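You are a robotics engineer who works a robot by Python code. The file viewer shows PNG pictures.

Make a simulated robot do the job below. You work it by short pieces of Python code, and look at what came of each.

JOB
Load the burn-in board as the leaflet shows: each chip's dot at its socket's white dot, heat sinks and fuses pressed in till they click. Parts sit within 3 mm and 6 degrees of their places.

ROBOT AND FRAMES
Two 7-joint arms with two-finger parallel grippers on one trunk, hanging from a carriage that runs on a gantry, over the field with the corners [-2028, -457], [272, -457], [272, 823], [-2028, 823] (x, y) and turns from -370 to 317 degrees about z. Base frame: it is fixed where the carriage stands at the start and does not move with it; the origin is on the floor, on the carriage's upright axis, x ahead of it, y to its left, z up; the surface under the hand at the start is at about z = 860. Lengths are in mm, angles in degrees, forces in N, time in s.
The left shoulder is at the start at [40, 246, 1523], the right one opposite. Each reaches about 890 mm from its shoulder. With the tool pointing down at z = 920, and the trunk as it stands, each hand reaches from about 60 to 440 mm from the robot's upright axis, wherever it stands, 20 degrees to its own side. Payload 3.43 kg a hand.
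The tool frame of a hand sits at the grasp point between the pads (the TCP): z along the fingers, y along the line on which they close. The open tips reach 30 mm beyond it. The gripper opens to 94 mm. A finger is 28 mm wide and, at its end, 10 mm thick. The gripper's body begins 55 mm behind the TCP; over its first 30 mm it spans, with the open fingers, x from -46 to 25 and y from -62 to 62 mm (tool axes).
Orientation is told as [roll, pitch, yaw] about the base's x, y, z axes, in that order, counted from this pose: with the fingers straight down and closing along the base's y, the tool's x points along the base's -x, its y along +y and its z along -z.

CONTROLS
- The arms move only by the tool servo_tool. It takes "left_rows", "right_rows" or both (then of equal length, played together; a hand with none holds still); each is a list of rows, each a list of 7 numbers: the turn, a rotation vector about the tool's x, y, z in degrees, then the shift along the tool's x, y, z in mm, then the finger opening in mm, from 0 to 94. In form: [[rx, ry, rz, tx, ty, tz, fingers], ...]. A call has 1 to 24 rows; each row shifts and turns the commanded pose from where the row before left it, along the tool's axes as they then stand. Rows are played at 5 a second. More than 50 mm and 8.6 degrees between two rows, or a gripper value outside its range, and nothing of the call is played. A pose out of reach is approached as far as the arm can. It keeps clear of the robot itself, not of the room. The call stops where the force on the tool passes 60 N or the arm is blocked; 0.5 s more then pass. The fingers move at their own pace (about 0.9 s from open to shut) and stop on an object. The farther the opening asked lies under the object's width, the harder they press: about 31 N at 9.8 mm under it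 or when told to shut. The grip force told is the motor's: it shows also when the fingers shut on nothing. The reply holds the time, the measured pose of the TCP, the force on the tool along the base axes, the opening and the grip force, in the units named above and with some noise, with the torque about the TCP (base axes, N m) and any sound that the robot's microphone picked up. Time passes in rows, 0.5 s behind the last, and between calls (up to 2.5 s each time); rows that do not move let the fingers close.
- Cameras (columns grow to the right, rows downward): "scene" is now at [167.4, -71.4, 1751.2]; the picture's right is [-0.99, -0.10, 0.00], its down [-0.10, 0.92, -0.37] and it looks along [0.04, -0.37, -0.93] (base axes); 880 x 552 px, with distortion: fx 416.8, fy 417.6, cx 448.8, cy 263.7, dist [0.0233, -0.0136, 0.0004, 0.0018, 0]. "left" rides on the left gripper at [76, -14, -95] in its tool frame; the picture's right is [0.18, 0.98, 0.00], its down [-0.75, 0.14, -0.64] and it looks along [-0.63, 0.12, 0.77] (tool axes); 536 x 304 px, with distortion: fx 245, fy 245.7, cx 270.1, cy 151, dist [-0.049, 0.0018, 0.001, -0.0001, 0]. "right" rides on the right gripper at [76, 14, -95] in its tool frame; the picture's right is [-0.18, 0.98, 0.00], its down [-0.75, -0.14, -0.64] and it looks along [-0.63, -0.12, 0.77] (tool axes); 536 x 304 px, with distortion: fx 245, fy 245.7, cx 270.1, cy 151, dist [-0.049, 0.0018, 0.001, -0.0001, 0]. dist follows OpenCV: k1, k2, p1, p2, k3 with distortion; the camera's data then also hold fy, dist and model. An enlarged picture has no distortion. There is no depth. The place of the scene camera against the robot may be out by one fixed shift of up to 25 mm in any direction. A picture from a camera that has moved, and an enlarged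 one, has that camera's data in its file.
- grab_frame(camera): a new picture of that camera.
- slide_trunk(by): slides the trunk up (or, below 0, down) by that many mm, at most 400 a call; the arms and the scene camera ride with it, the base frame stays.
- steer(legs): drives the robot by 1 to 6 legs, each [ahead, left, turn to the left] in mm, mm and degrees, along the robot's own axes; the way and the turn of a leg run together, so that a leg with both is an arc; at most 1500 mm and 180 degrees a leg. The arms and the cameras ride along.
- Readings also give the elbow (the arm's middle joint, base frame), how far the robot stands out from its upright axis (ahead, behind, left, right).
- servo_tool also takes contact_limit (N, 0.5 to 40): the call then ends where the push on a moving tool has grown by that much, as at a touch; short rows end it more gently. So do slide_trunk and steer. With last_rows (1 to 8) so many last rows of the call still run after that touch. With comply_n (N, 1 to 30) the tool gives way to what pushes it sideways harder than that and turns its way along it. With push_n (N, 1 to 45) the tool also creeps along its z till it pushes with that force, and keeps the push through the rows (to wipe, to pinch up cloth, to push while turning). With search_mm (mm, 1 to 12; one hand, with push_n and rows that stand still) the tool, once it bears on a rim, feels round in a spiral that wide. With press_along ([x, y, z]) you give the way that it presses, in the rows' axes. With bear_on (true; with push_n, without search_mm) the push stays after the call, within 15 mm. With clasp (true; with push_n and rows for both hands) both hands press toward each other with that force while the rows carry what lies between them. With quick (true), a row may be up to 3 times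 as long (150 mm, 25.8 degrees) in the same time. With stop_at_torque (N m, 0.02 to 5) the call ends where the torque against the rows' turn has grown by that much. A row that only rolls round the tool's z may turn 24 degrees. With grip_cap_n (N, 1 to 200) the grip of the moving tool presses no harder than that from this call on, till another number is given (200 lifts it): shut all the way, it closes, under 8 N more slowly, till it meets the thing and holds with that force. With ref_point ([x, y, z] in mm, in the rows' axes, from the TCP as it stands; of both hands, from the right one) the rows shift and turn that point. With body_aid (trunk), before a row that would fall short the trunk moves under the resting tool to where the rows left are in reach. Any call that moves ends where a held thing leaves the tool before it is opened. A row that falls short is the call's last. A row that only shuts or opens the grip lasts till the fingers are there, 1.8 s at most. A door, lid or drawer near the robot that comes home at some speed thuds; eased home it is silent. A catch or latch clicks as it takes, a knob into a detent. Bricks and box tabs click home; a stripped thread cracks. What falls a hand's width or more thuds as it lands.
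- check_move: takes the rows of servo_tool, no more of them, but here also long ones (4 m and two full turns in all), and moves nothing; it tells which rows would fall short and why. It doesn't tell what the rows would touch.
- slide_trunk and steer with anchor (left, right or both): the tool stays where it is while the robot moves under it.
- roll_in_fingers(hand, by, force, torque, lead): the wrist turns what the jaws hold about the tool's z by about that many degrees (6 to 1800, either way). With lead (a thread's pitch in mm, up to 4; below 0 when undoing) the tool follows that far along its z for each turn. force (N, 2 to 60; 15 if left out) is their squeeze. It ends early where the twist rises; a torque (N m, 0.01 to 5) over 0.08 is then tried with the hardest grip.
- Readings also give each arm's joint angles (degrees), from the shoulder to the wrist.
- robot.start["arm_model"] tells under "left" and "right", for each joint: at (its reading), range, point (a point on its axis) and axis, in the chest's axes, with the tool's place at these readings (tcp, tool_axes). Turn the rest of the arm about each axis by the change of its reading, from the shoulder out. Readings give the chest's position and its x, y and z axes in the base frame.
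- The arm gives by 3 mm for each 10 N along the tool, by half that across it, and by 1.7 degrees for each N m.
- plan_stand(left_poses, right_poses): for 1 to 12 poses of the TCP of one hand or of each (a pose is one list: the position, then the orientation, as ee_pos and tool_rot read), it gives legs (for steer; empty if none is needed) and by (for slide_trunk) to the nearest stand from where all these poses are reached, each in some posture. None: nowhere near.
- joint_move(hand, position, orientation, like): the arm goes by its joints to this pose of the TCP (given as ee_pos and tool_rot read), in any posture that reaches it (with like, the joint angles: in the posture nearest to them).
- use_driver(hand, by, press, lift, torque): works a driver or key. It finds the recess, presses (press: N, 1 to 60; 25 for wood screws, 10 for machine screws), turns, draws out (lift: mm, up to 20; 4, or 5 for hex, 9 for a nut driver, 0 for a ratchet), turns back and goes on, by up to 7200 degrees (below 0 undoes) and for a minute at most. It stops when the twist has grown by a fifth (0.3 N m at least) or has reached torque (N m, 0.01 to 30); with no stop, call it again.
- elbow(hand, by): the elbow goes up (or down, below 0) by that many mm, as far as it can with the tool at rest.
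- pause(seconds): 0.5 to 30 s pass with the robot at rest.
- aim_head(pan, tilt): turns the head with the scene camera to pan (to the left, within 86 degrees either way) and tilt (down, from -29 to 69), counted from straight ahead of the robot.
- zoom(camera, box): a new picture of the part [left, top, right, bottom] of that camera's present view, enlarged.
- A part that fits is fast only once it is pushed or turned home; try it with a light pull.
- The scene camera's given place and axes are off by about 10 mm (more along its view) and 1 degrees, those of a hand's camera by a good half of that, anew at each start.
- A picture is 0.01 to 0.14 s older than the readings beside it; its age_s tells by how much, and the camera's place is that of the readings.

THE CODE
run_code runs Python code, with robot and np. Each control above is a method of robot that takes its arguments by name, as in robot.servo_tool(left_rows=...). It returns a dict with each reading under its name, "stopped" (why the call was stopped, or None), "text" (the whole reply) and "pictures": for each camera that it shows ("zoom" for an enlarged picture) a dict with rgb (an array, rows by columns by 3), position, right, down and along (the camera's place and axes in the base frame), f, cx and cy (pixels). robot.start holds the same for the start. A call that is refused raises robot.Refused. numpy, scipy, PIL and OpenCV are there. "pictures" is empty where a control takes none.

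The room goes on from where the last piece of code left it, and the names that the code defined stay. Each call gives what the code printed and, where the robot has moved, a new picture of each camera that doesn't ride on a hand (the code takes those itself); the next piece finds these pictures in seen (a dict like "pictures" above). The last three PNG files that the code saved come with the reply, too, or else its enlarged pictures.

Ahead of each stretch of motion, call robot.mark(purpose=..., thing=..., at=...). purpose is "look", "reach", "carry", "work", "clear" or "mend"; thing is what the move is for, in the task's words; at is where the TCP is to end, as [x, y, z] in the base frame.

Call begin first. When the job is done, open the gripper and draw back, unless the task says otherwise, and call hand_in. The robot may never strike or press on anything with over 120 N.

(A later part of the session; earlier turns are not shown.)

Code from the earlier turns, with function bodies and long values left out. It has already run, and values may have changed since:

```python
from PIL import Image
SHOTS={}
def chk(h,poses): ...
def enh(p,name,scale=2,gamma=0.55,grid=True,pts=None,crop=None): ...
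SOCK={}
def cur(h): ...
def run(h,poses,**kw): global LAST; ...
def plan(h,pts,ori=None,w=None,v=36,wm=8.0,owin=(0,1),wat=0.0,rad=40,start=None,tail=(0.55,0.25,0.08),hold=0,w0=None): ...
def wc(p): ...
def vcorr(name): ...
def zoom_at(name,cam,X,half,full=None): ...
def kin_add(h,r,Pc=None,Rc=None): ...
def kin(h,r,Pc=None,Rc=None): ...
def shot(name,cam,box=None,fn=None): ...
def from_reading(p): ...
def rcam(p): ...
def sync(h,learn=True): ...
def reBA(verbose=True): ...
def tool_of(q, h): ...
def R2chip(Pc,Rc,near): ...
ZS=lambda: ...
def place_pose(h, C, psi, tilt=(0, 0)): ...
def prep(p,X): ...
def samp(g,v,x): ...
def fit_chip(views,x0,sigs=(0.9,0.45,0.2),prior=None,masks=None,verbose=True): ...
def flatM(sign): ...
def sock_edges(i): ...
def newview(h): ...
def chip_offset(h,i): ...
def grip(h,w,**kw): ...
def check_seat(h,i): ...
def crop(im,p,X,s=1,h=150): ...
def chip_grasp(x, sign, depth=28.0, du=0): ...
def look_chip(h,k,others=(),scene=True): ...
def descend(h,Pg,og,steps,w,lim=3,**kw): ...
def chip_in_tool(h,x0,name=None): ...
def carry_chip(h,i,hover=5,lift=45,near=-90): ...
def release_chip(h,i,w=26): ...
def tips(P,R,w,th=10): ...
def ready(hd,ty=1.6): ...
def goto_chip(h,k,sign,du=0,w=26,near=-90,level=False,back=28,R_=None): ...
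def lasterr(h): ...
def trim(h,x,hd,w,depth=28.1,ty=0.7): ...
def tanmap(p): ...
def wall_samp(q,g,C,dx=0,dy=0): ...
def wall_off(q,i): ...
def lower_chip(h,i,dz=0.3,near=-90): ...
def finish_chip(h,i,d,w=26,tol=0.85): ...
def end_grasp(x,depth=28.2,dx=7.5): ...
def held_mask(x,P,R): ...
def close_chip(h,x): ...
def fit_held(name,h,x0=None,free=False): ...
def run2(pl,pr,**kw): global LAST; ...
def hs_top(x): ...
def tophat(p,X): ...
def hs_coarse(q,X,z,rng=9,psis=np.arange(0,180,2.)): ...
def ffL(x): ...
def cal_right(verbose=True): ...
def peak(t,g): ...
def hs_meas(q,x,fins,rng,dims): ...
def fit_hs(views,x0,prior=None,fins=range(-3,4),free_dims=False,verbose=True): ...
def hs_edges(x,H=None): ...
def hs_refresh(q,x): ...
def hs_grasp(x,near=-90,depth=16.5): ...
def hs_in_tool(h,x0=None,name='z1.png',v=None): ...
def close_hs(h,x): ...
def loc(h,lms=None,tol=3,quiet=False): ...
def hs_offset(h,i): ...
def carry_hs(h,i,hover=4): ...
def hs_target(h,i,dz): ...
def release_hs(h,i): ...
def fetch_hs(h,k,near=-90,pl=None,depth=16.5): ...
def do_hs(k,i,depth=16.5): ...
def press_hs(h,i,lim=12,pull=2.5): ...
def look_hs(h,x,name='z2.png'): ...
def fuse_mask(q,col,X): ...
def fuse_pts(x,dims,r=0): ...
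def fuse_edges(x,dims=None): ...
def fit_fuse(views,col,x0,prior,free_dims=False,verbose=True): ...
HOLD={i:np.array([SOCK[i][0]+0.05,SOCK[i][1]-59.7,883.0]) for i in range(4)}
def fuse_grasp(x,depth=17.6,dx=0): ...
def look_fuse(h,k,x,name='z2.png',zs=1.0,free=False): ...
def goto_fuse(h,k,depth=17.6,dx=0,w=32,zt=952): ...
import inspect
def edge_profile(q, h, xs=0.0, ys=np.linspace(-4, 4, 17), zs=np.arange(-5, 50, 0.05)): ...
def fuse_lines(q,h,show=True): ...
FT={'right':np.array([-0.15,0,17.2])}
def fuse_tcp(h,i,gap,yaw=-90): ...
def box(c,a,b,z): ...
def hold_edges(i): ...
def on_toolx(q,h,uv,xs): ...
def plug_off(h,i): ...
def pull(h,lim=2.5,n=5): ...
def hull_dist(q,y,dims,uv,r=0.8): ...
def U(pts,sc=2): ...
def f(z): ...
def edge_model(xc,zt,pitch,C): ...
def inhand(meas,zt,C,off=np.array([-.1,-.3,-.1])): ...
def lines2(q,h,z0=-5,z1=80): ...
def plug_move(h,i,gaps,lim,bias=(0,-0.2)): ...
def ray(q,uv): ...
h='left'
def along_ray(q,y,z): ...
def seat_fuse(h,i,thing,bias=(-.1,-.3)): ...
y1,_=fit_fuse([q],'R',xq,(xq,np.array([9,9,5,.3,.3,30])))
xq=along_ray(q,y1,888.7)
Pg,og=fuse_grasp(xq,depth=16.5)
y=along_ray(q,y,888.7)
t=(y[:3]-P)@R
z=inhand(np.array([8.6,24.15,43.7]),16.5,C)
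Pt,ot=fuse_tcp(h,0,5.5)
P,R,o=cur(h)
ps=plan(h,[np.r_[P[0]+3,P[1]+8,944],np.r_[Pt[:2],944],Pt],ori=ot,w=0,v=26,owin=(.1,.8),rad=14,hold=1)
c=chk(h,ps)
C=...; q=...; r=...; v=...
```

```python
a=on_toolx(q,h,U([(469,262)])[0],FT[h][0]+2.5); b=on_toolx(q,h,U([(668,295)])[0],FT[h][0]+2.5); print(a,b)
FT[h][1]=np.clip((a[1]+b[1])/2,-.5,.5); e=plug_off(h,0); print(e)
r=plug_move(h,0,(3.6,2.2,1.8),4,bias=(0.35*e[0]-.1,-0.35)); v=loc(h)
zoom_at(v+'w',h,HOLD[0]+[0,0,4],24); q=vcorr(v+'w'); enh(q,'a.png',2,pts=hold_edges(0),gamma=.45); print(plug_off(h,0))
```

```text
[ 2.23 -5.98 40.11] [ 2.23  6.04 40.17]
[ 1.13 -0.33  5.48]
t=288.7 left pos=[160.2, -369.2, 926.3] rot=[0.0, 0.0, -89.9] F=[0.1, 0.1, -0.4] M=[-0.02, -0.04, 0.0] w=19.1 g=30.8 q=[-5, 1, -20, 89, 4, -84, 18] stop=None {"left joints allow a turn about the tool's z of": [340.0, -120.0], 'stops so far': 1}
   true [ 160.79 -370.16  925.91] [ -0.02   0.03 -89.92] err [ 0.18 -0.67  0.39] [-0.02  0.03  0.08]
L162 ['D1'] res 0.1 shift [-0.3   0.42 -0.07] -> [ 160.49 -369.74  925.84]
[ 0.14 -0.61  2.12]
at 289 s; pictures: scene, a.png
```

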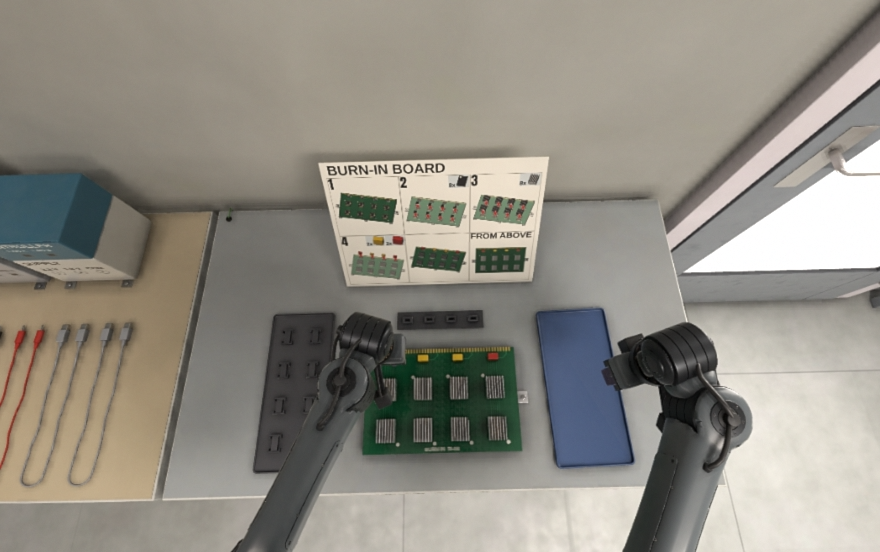

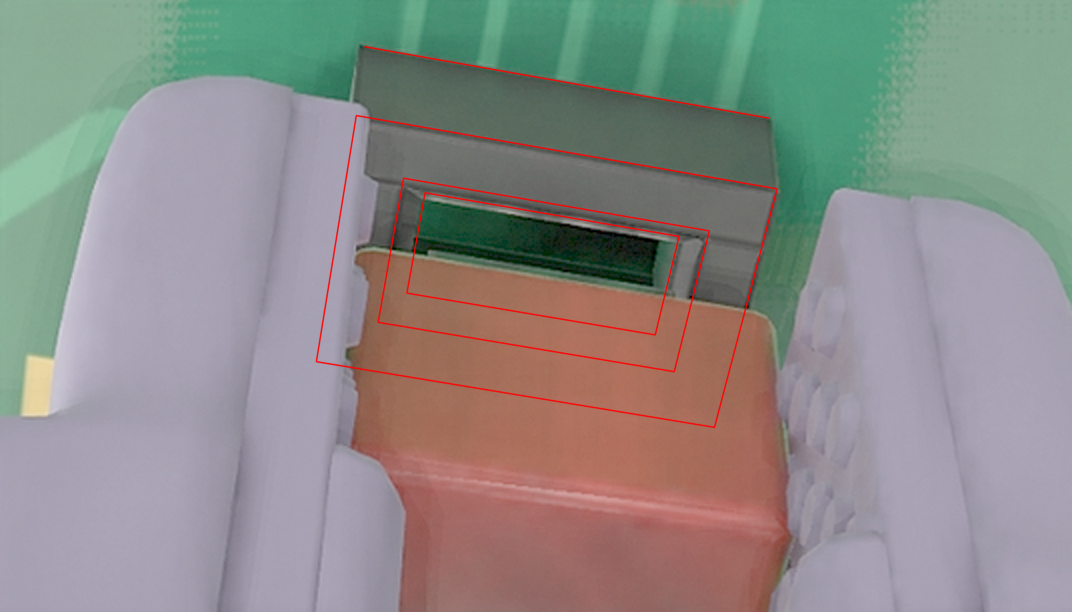

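```python
r,v=seat_fuse(h,0,'red fuse',bias=(-.15,-.35))
```

```text
t=290.0 left pos=[160.2, -369.8, 923.2] rot=[0.0, -0.1, -89.9] F=[-0.3, -0.4, 4.8] M=[-0.02, -0.01, -0.04] w=19.1 g=30.9 q=[-5, 1, -20, 89, 4, -83, 18] stop=None {"left joints allow a turn about the tool's z of": [340.0, -120.0], 'stops so far': 1}
   true [ 159.89 -369.61  922.41] [ -0.1    0.03 -89.92] err [-0.28 -0.12  2.69] [-0.1   0.03  0.08]
L163 ['D1'] res 0.1 shift [-0.29  0.16  0.01] -> [ 159.6  -369.44  922.43]
plug end [-0.75 -0.38 -1.29]
t=292.3 left pos=[159.1, -371.0, 917.2] rot=[0.2, 0.3, -89.9] F=[2.3, 0.1, 0.7] M=[-0.03, -0.04, 0.0] w=19.1 g=31.3 q=[-4, 1, -20, 87, 4, -83, 18] stop=stopped in row 9 (left hand): the force on the tool changed by as much as was asked; the commanded pose now lies on the row's line, as far along as the tool got {"left joints allow a turn about the tool's z of": [340.0, -110.0], 'heard': 'snap', 'stops so far': 1, 'stopped in row 9 (left hand)': "the force on the tool changed by as much as was asked; the commanded pose now lies on the row's line, as far along as the tool got"}
   true [ 160.44 -369.81  916.98] [  0.37  -0.18 -89.94] err [ 0.89 -0.31  6.55] [ 0.37 -0.18  0.06]
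L164 ['D1'] res 0.2 shift [-0.79  0.06  0.14] -> [ 159.65 -369.75  917.11]
plug end [-0.56 -0.35 -6.61] snap
t=293.3 left pos=[159.2, -370.9, 917.2] rot=[0.0, 0.3, -90.0] F=[-0.2, -0.9, 0.2] M=[-0.02, 0.01, -0.04] w=19.1 g=31.3 q=[-4, 1, -20, 87, 4, -83, 17] stop=stopped in row 2 (left hand): the force on the tool changed by as much as was asked; the commanded pose now lies on the row's line, as far along as the tool got {"left joints allow a turn about the tool's z of": [340.0, -110.0], 'stops so far': 1, 'stopped in row 2 (left hand)': "the force on the tool changed by as much as was asked; the commanded pose now lies on the row's line, as far along as the tool got"}
   true [ 160.15 -370.61  917.59] [  0.31  -0.01 -90.03] err [ 0.5  -0.87 -2.53] [-0.06  0.14 -0.08]
rose [ 0.5  -0.87  0.47] heard None
L165 ['D1'] res 0.2 shift [-0.37  0.89 -0.25] -> [ 159.77 -369.72  917.34]
plug end [-0.55 -0.35 -6.38]
sat [(8.65, 3.1), (23.45, -0.8), (24.15, -0.6), (24.7, 1.3), (43.3, -2.3), (44.0, -2.9), (45.95, -0.7), (46.7, 2.1), (54.7, 2.0), (55.4, 1.6), (63.35, -1.1), (70.15, -3.1)]
lum [(2.05, 4.1), (8.65, -7.6), (23.45, 1.3), (24.15, 1.2), (24.65, -2.0), (43.65, -2.5), (46.5, -1.2), (55.05, 1.3)]
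r-g [(8.5, 2.2), (22.9, 0.4), (25.9, -1.0), (43.4, -2.7), (46.8, -0.6), (55.2, -1.7), (63.4, 0.7), (67.9, 0.5)]
at 293 s; pictures: scene, a.png
```

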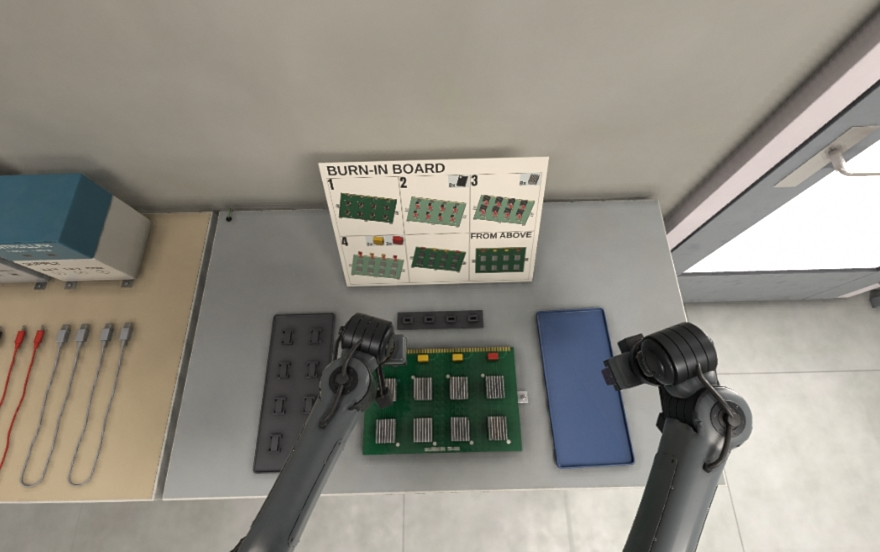

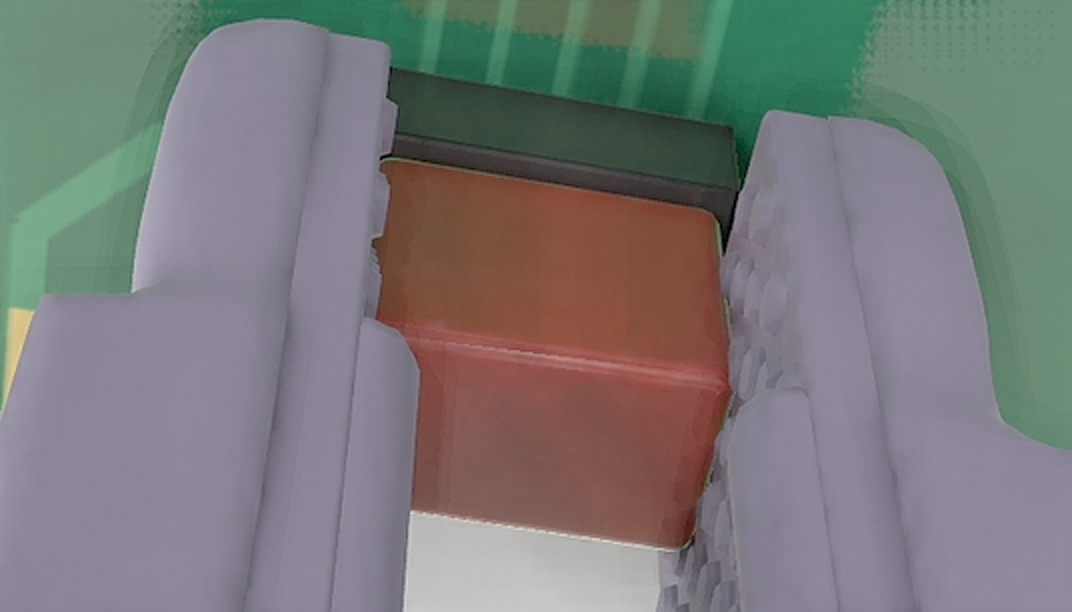

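```python
r=pull(h); v=loc(h); print('plug end',plug_off(h,0))
zoom_at(v+'w',h,HOLD[0]+[0,0,7],30); q=vcorr(v+'w'); enh(q,'a.png',2); C=lines2(q,h)
```

```text
t=294.4 left pos=[159.2, -371.0, 917.2] rot=[0.0, 0.4, -90.1] F=[0.0, -0.3, -0.1] M=[-0.02, -0.01, 0.0] w=19.1 g=30.7 q=[-4, 1, -20, 87, 4, -83, 18] stop=stopped in row 3 (left hand): the force on the tool changed by as much as was asked; the commanded pose now lies on the row's line, as far along as the tool got {"left joints allow a turn about the tool's z of": [340.0, -110.0], 'stops so far': 1, 'stopped in row 3 (left hand)': "the force on the tool changed by as much as was asked; the commanded pose now lies on the row's line, as far along as the tool got"}
   true [ 160.15 -370.63  917.59] [  0.35  -0.01 -90.03] err [ 0.38 -0.91 -2.75] [ 0.01 -0.02  0.02]
rose [ 0.38 -0.91  0.25] heard None
L166 ['D1'] res 0.2 shift [-0.38  0.88 -0.24] -> [ 159.77 -369.76  917.34]
plug end [-0.55 -0.35 -6.38]
sat [(8.65, 3.1), (23.45, -0.8), (24.15, -0.6), (24.7, 1.3), (25.65, 0.5), (43.3, -2.3), (44.0, -3.0), (45.85, -0.7), (46.75, 2.0), (54.7, 2.1), (55.4, 1.6), (63.35, -1.1), (70.15, -3.1)]
lum [(1.5, 4.1), (2.0, 4.1), (8.65, -7.8), (23.45, 1.4), (24.15, 1.2), (24.65, -2.1), (43.65, -2.6), (55.05, 1.4)]
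r-g [(8.5, 2.3), (22.9, 0.5), (25.9, -1.0), (43.4, -2.7), (46.8, -0.6), (55.2, -1.7), (63.45, 0.7), (67.9, 0.5)]
at 294 s; pictures: scene, a.png
```

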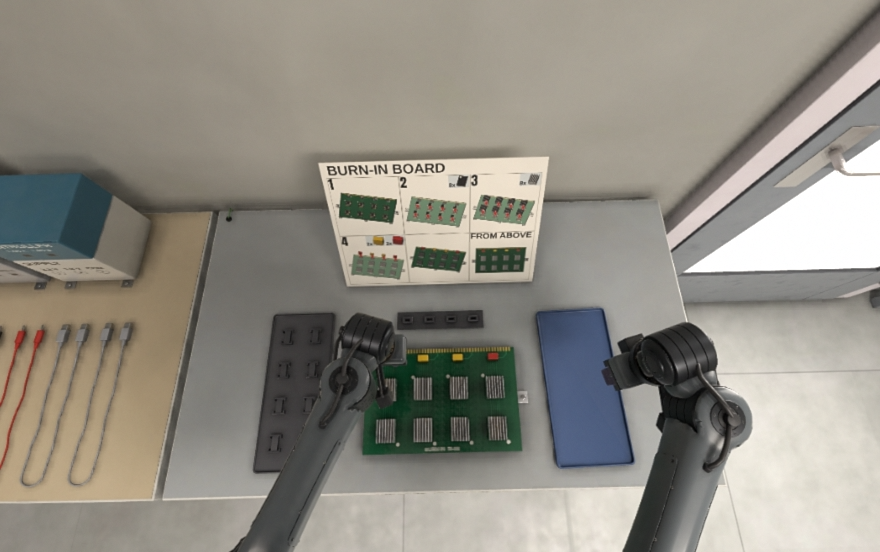

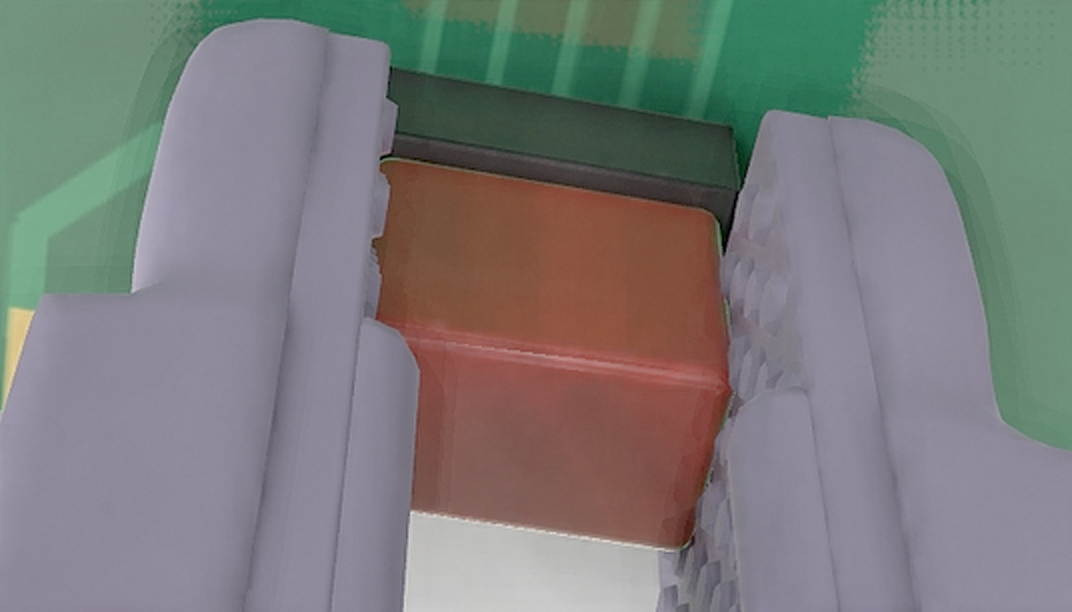

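```python
P,R,o=cur(h); End=np.array([360,-330,1010.])
ps=[(P,o,36.),(P,o,36.)]+plan(h,[np.r_[P[:2],968],End],ori=[0,0,-100],w=36,w0=36,v=34,owin=(.3,1),rad=26); c=chk(h,ps)
for p_ in ps: print(np.round(p_[0]),np.round(p_[1]),p_[2])
if 'every row is in reach' in c['text']:
    robot.mark(purpose='clear',thing='burn-in board',at=[float(a) for a in End]); r=run(h,ps); print(r.get('heard'))
    p=shot('fin1','scene',[345,335,545,461]); enh(wc(p),'a.png',1,gamma=.75)
    p=shot('fin2','scene',[360,340,445,393]); enh(wc(p),'b.png',1,gamma=.75)
    p=shot('fin3','scene',[440,340,525,393]); enh(wc(p),'c.png',1,gamma=.75)
```

```text
every row is in reach
[ 160. -370.  917.] [  0.  -0. -90.] 36.0
[ 160. -370.  917.] [  0.  -0. -90.] 36.0
[ 160. -370.  932.] [  0.  -0. -90.] 36.0
[ 165. -369.  961.] [  0.  -0. -90.] 36.0
[ 190. -364.  974.] [  0.  -0. -90.] 36.0
[ 219. -358.  980.] [  0.  -0. -91.] 36.0
[ 248. -352.  987.] [  0.  -0. -93.] 36.0
[ 277. -346.  993.] [  0.  -0. -95.] 36.0
[ 306. -341.  999.] [  0.  -0. -97.] 36.0
[ 335. -335. 1005.] [  0.  -0. -99.] 36.0
[ 350. -332. 1008.] [   0.   -0. -100.] 36.0
[ 358. -330. 1010.] [   0.   -0. -100.] 36.0
[ 360. -330. 1010.] [   0.    0. -100.] 36.0
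t=297.7 left pos=[359.2, -330.3, 1010.6] rot=[0.0, -0.2, -99.9] F=[-0.8, 0.2, 0.8] M=[-0.03, -0.03, 0.0] w=35.8 g=0.0 q=[-14, -6, 17, 112, -8, -96, -19] stop=None {"left joints allow a turn about the tool's z of": [120.0, -240.0], 'stops so far': 1}
   true [ 359.59 -331.7  1010.43] [ -0.22  -0.02 -99.84] err [-0.41 -1.7   0.43] [-0.22 -0.02  0.16]
None
at 298 s; pictures: scene, a.png, b.png, c.png
```

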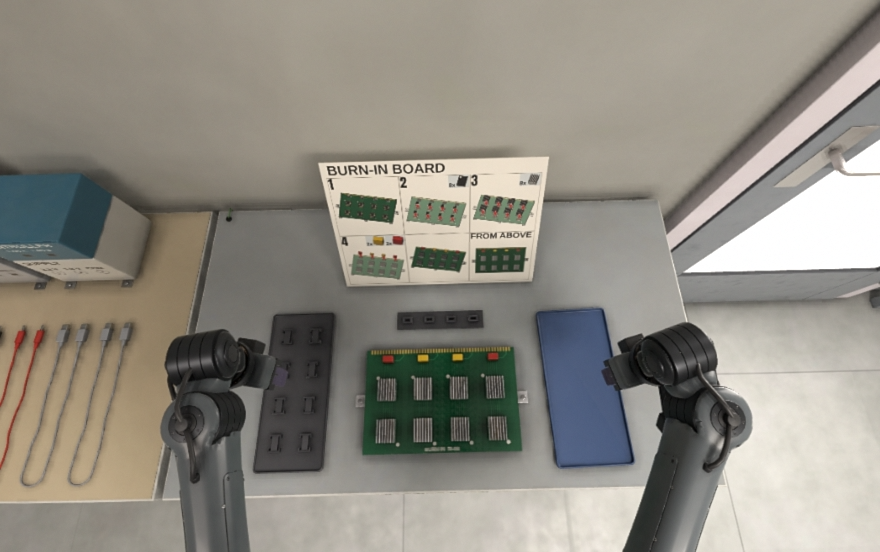

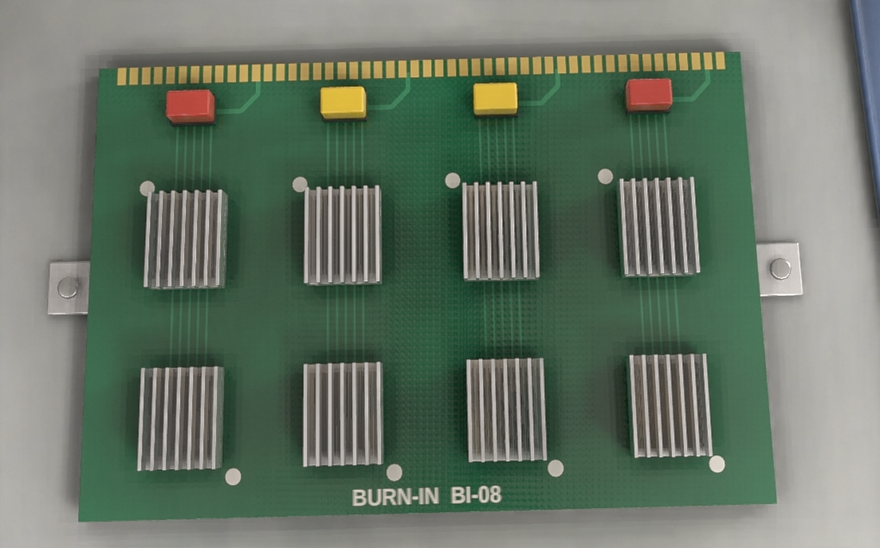

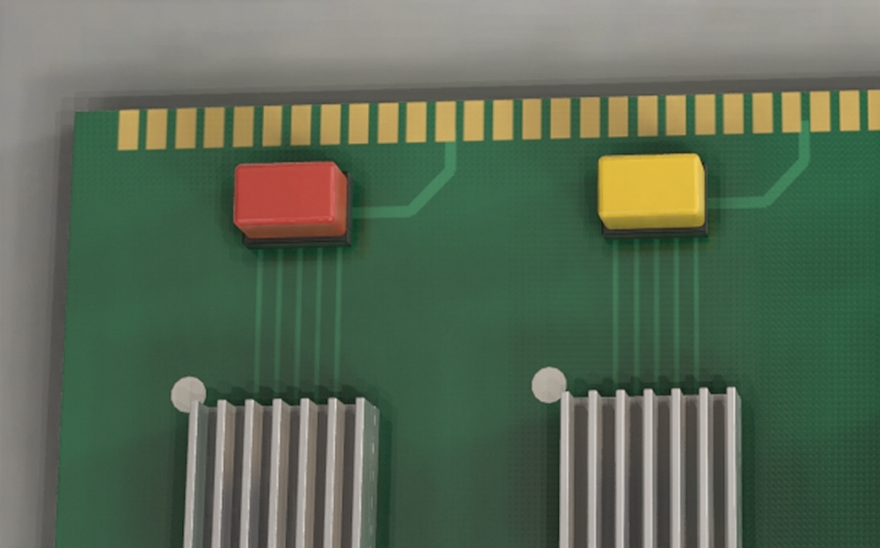

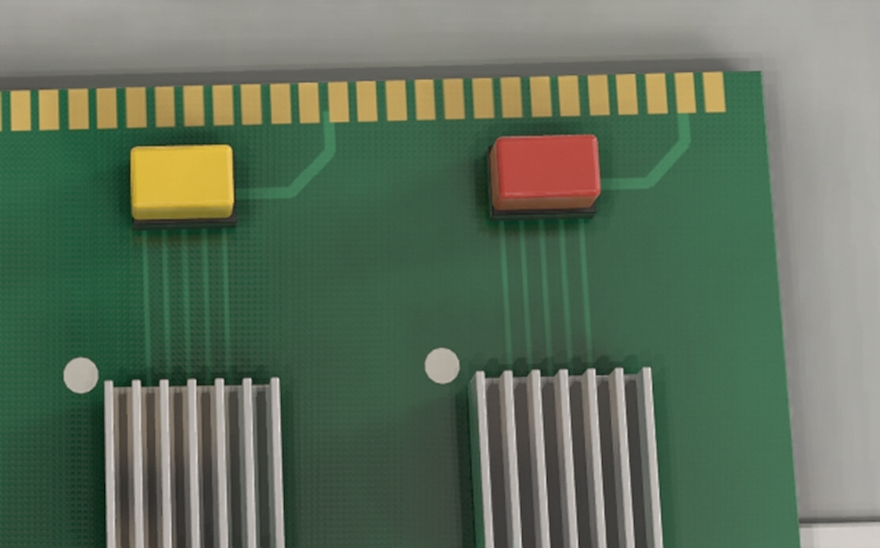

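```python
for i,cname in enumerate('RYYR'):
    q=wc(SHOTS['fin2' if i<2 else 'fin3']); x0=np.r_[HOLD[i][:2],901,0,0,0]
    y,inl=fit_fuse([q],cname,x0,(x0,np.array([9,9,.2,1,1,30])),verbose=False); print('fuse',i,cname,np.round(y-x0,1),inl)
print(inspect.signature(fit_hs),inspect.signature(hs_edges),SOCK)
q=wc(SHOTS['fin1']); pts=[]
for k in range(8):
    c=SOCK[k]; pts+=hs_edges(np.r_[c[:2],901.2,0,0,0]) if True else []
enh(q,'a.png',1,gamma=.75,pts=pts)
ks=[k for k in SHOTS if SHOTS[k]['cam']=='scene' and abs(SHOTS[k]['f']-416.8)<3]; print(ks)
now=shot('fin0','scene')
k0=[k for k in ks if np.linalg.norm(np.array(SHOTS[k]['along'])-np.array(now['along']))<0.02][0]; print(k0)
Image.fromarray(np.vstack([SHOTS[k0]['rgb'][140:520],now['rgb'][140:520]])).save('b.png')
```

```text
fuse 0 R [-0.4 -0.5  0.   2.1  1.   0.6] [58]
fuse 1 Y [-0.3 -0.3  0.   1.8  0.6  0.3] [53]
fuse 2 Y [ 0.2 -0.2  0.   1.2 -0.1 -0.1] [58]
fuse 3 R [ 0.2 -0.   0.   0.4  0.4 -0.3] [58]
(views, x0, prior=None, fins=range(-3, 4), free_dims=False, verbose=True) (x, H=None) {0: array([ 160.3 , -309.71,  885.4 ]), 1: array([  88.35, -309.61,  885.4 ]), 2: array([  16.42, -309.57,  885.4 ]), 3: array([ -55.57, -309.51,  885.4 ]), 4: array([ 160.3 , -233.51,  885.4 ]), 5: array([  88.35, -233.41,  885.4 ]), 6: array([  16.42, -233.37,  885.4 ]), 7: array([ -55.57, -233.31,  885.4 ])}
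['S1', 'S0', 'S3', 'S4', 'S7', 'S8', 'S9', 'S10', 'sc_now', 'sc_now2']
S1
at 298 s; pictures: a.png, b.png
```

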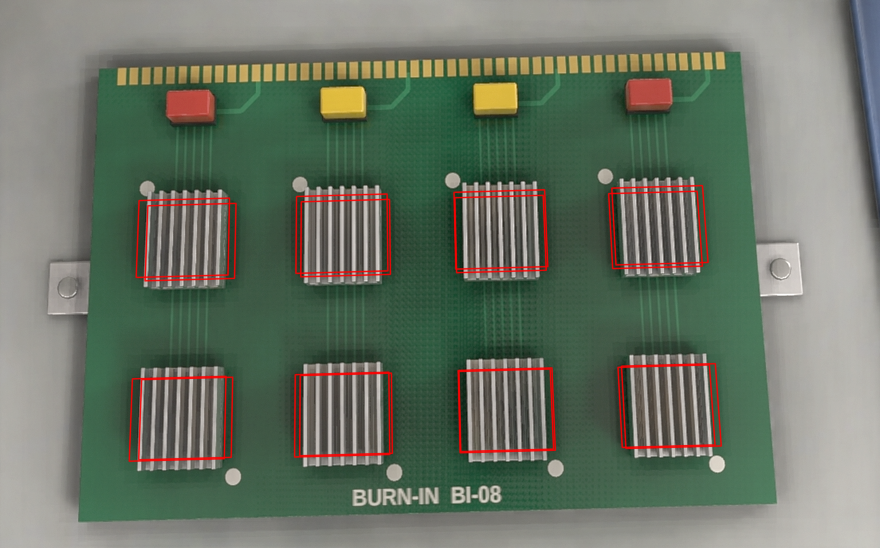

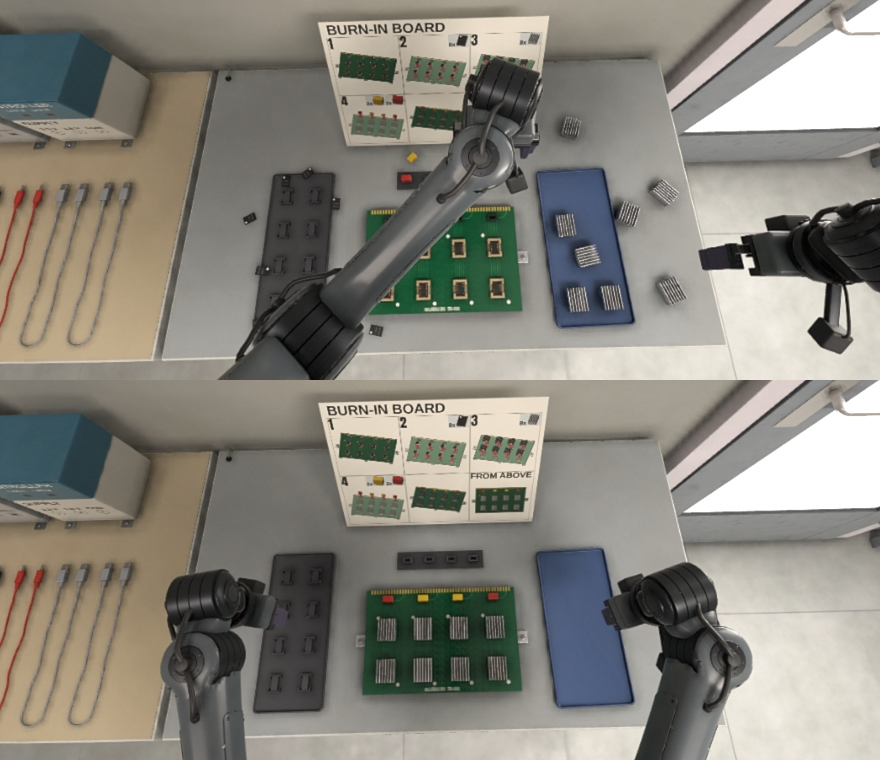

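```python
q=wc(SHOTS['fin1']); pts=[]
for k in range(8): pts+=hs_edges(np.r_[SOCK[k][:2],901.2,0,0,90])
enh(q,'a.png',1.5,gamma=.75,pts=pts)
```

```text
at 298 s; pictures: a.png
```

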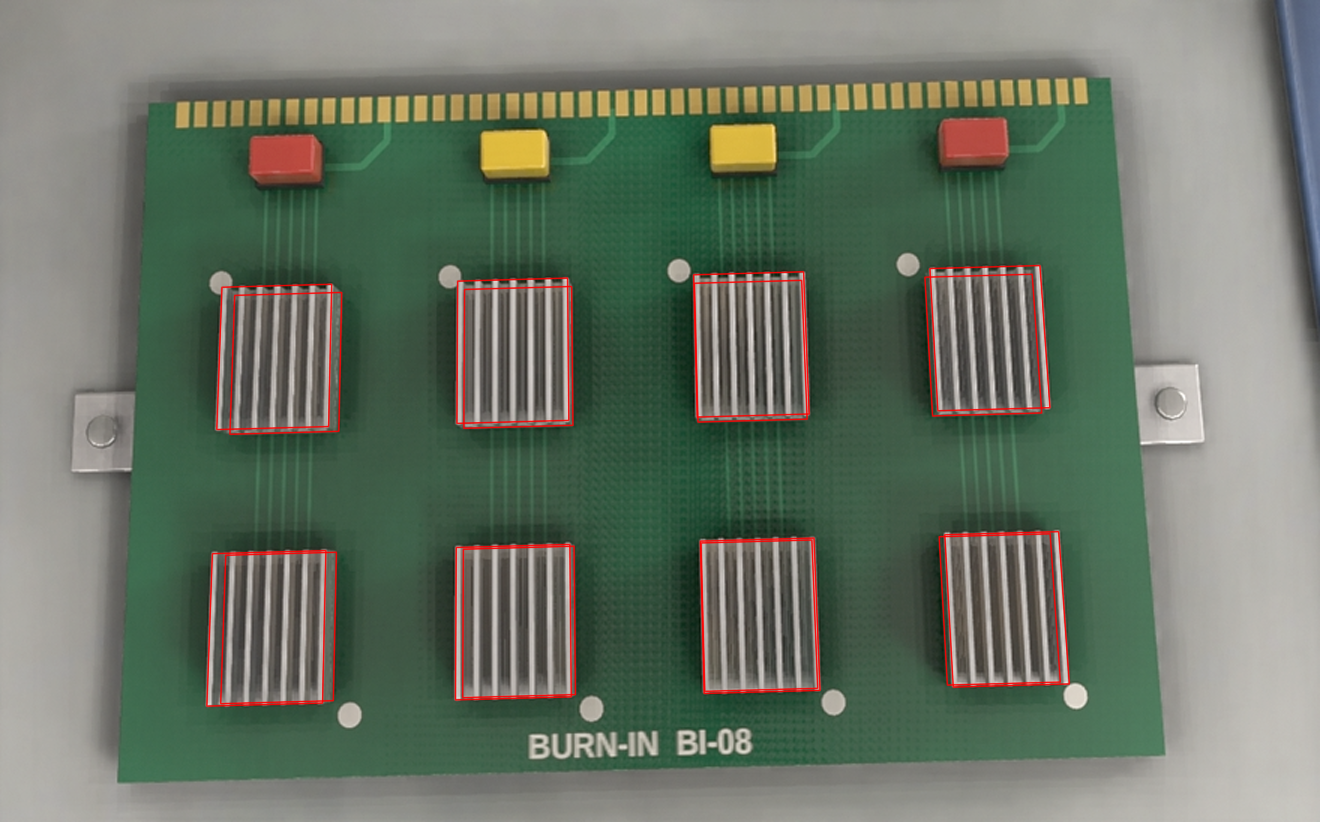

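Request:
hand_in()

```text
Handed in.
```

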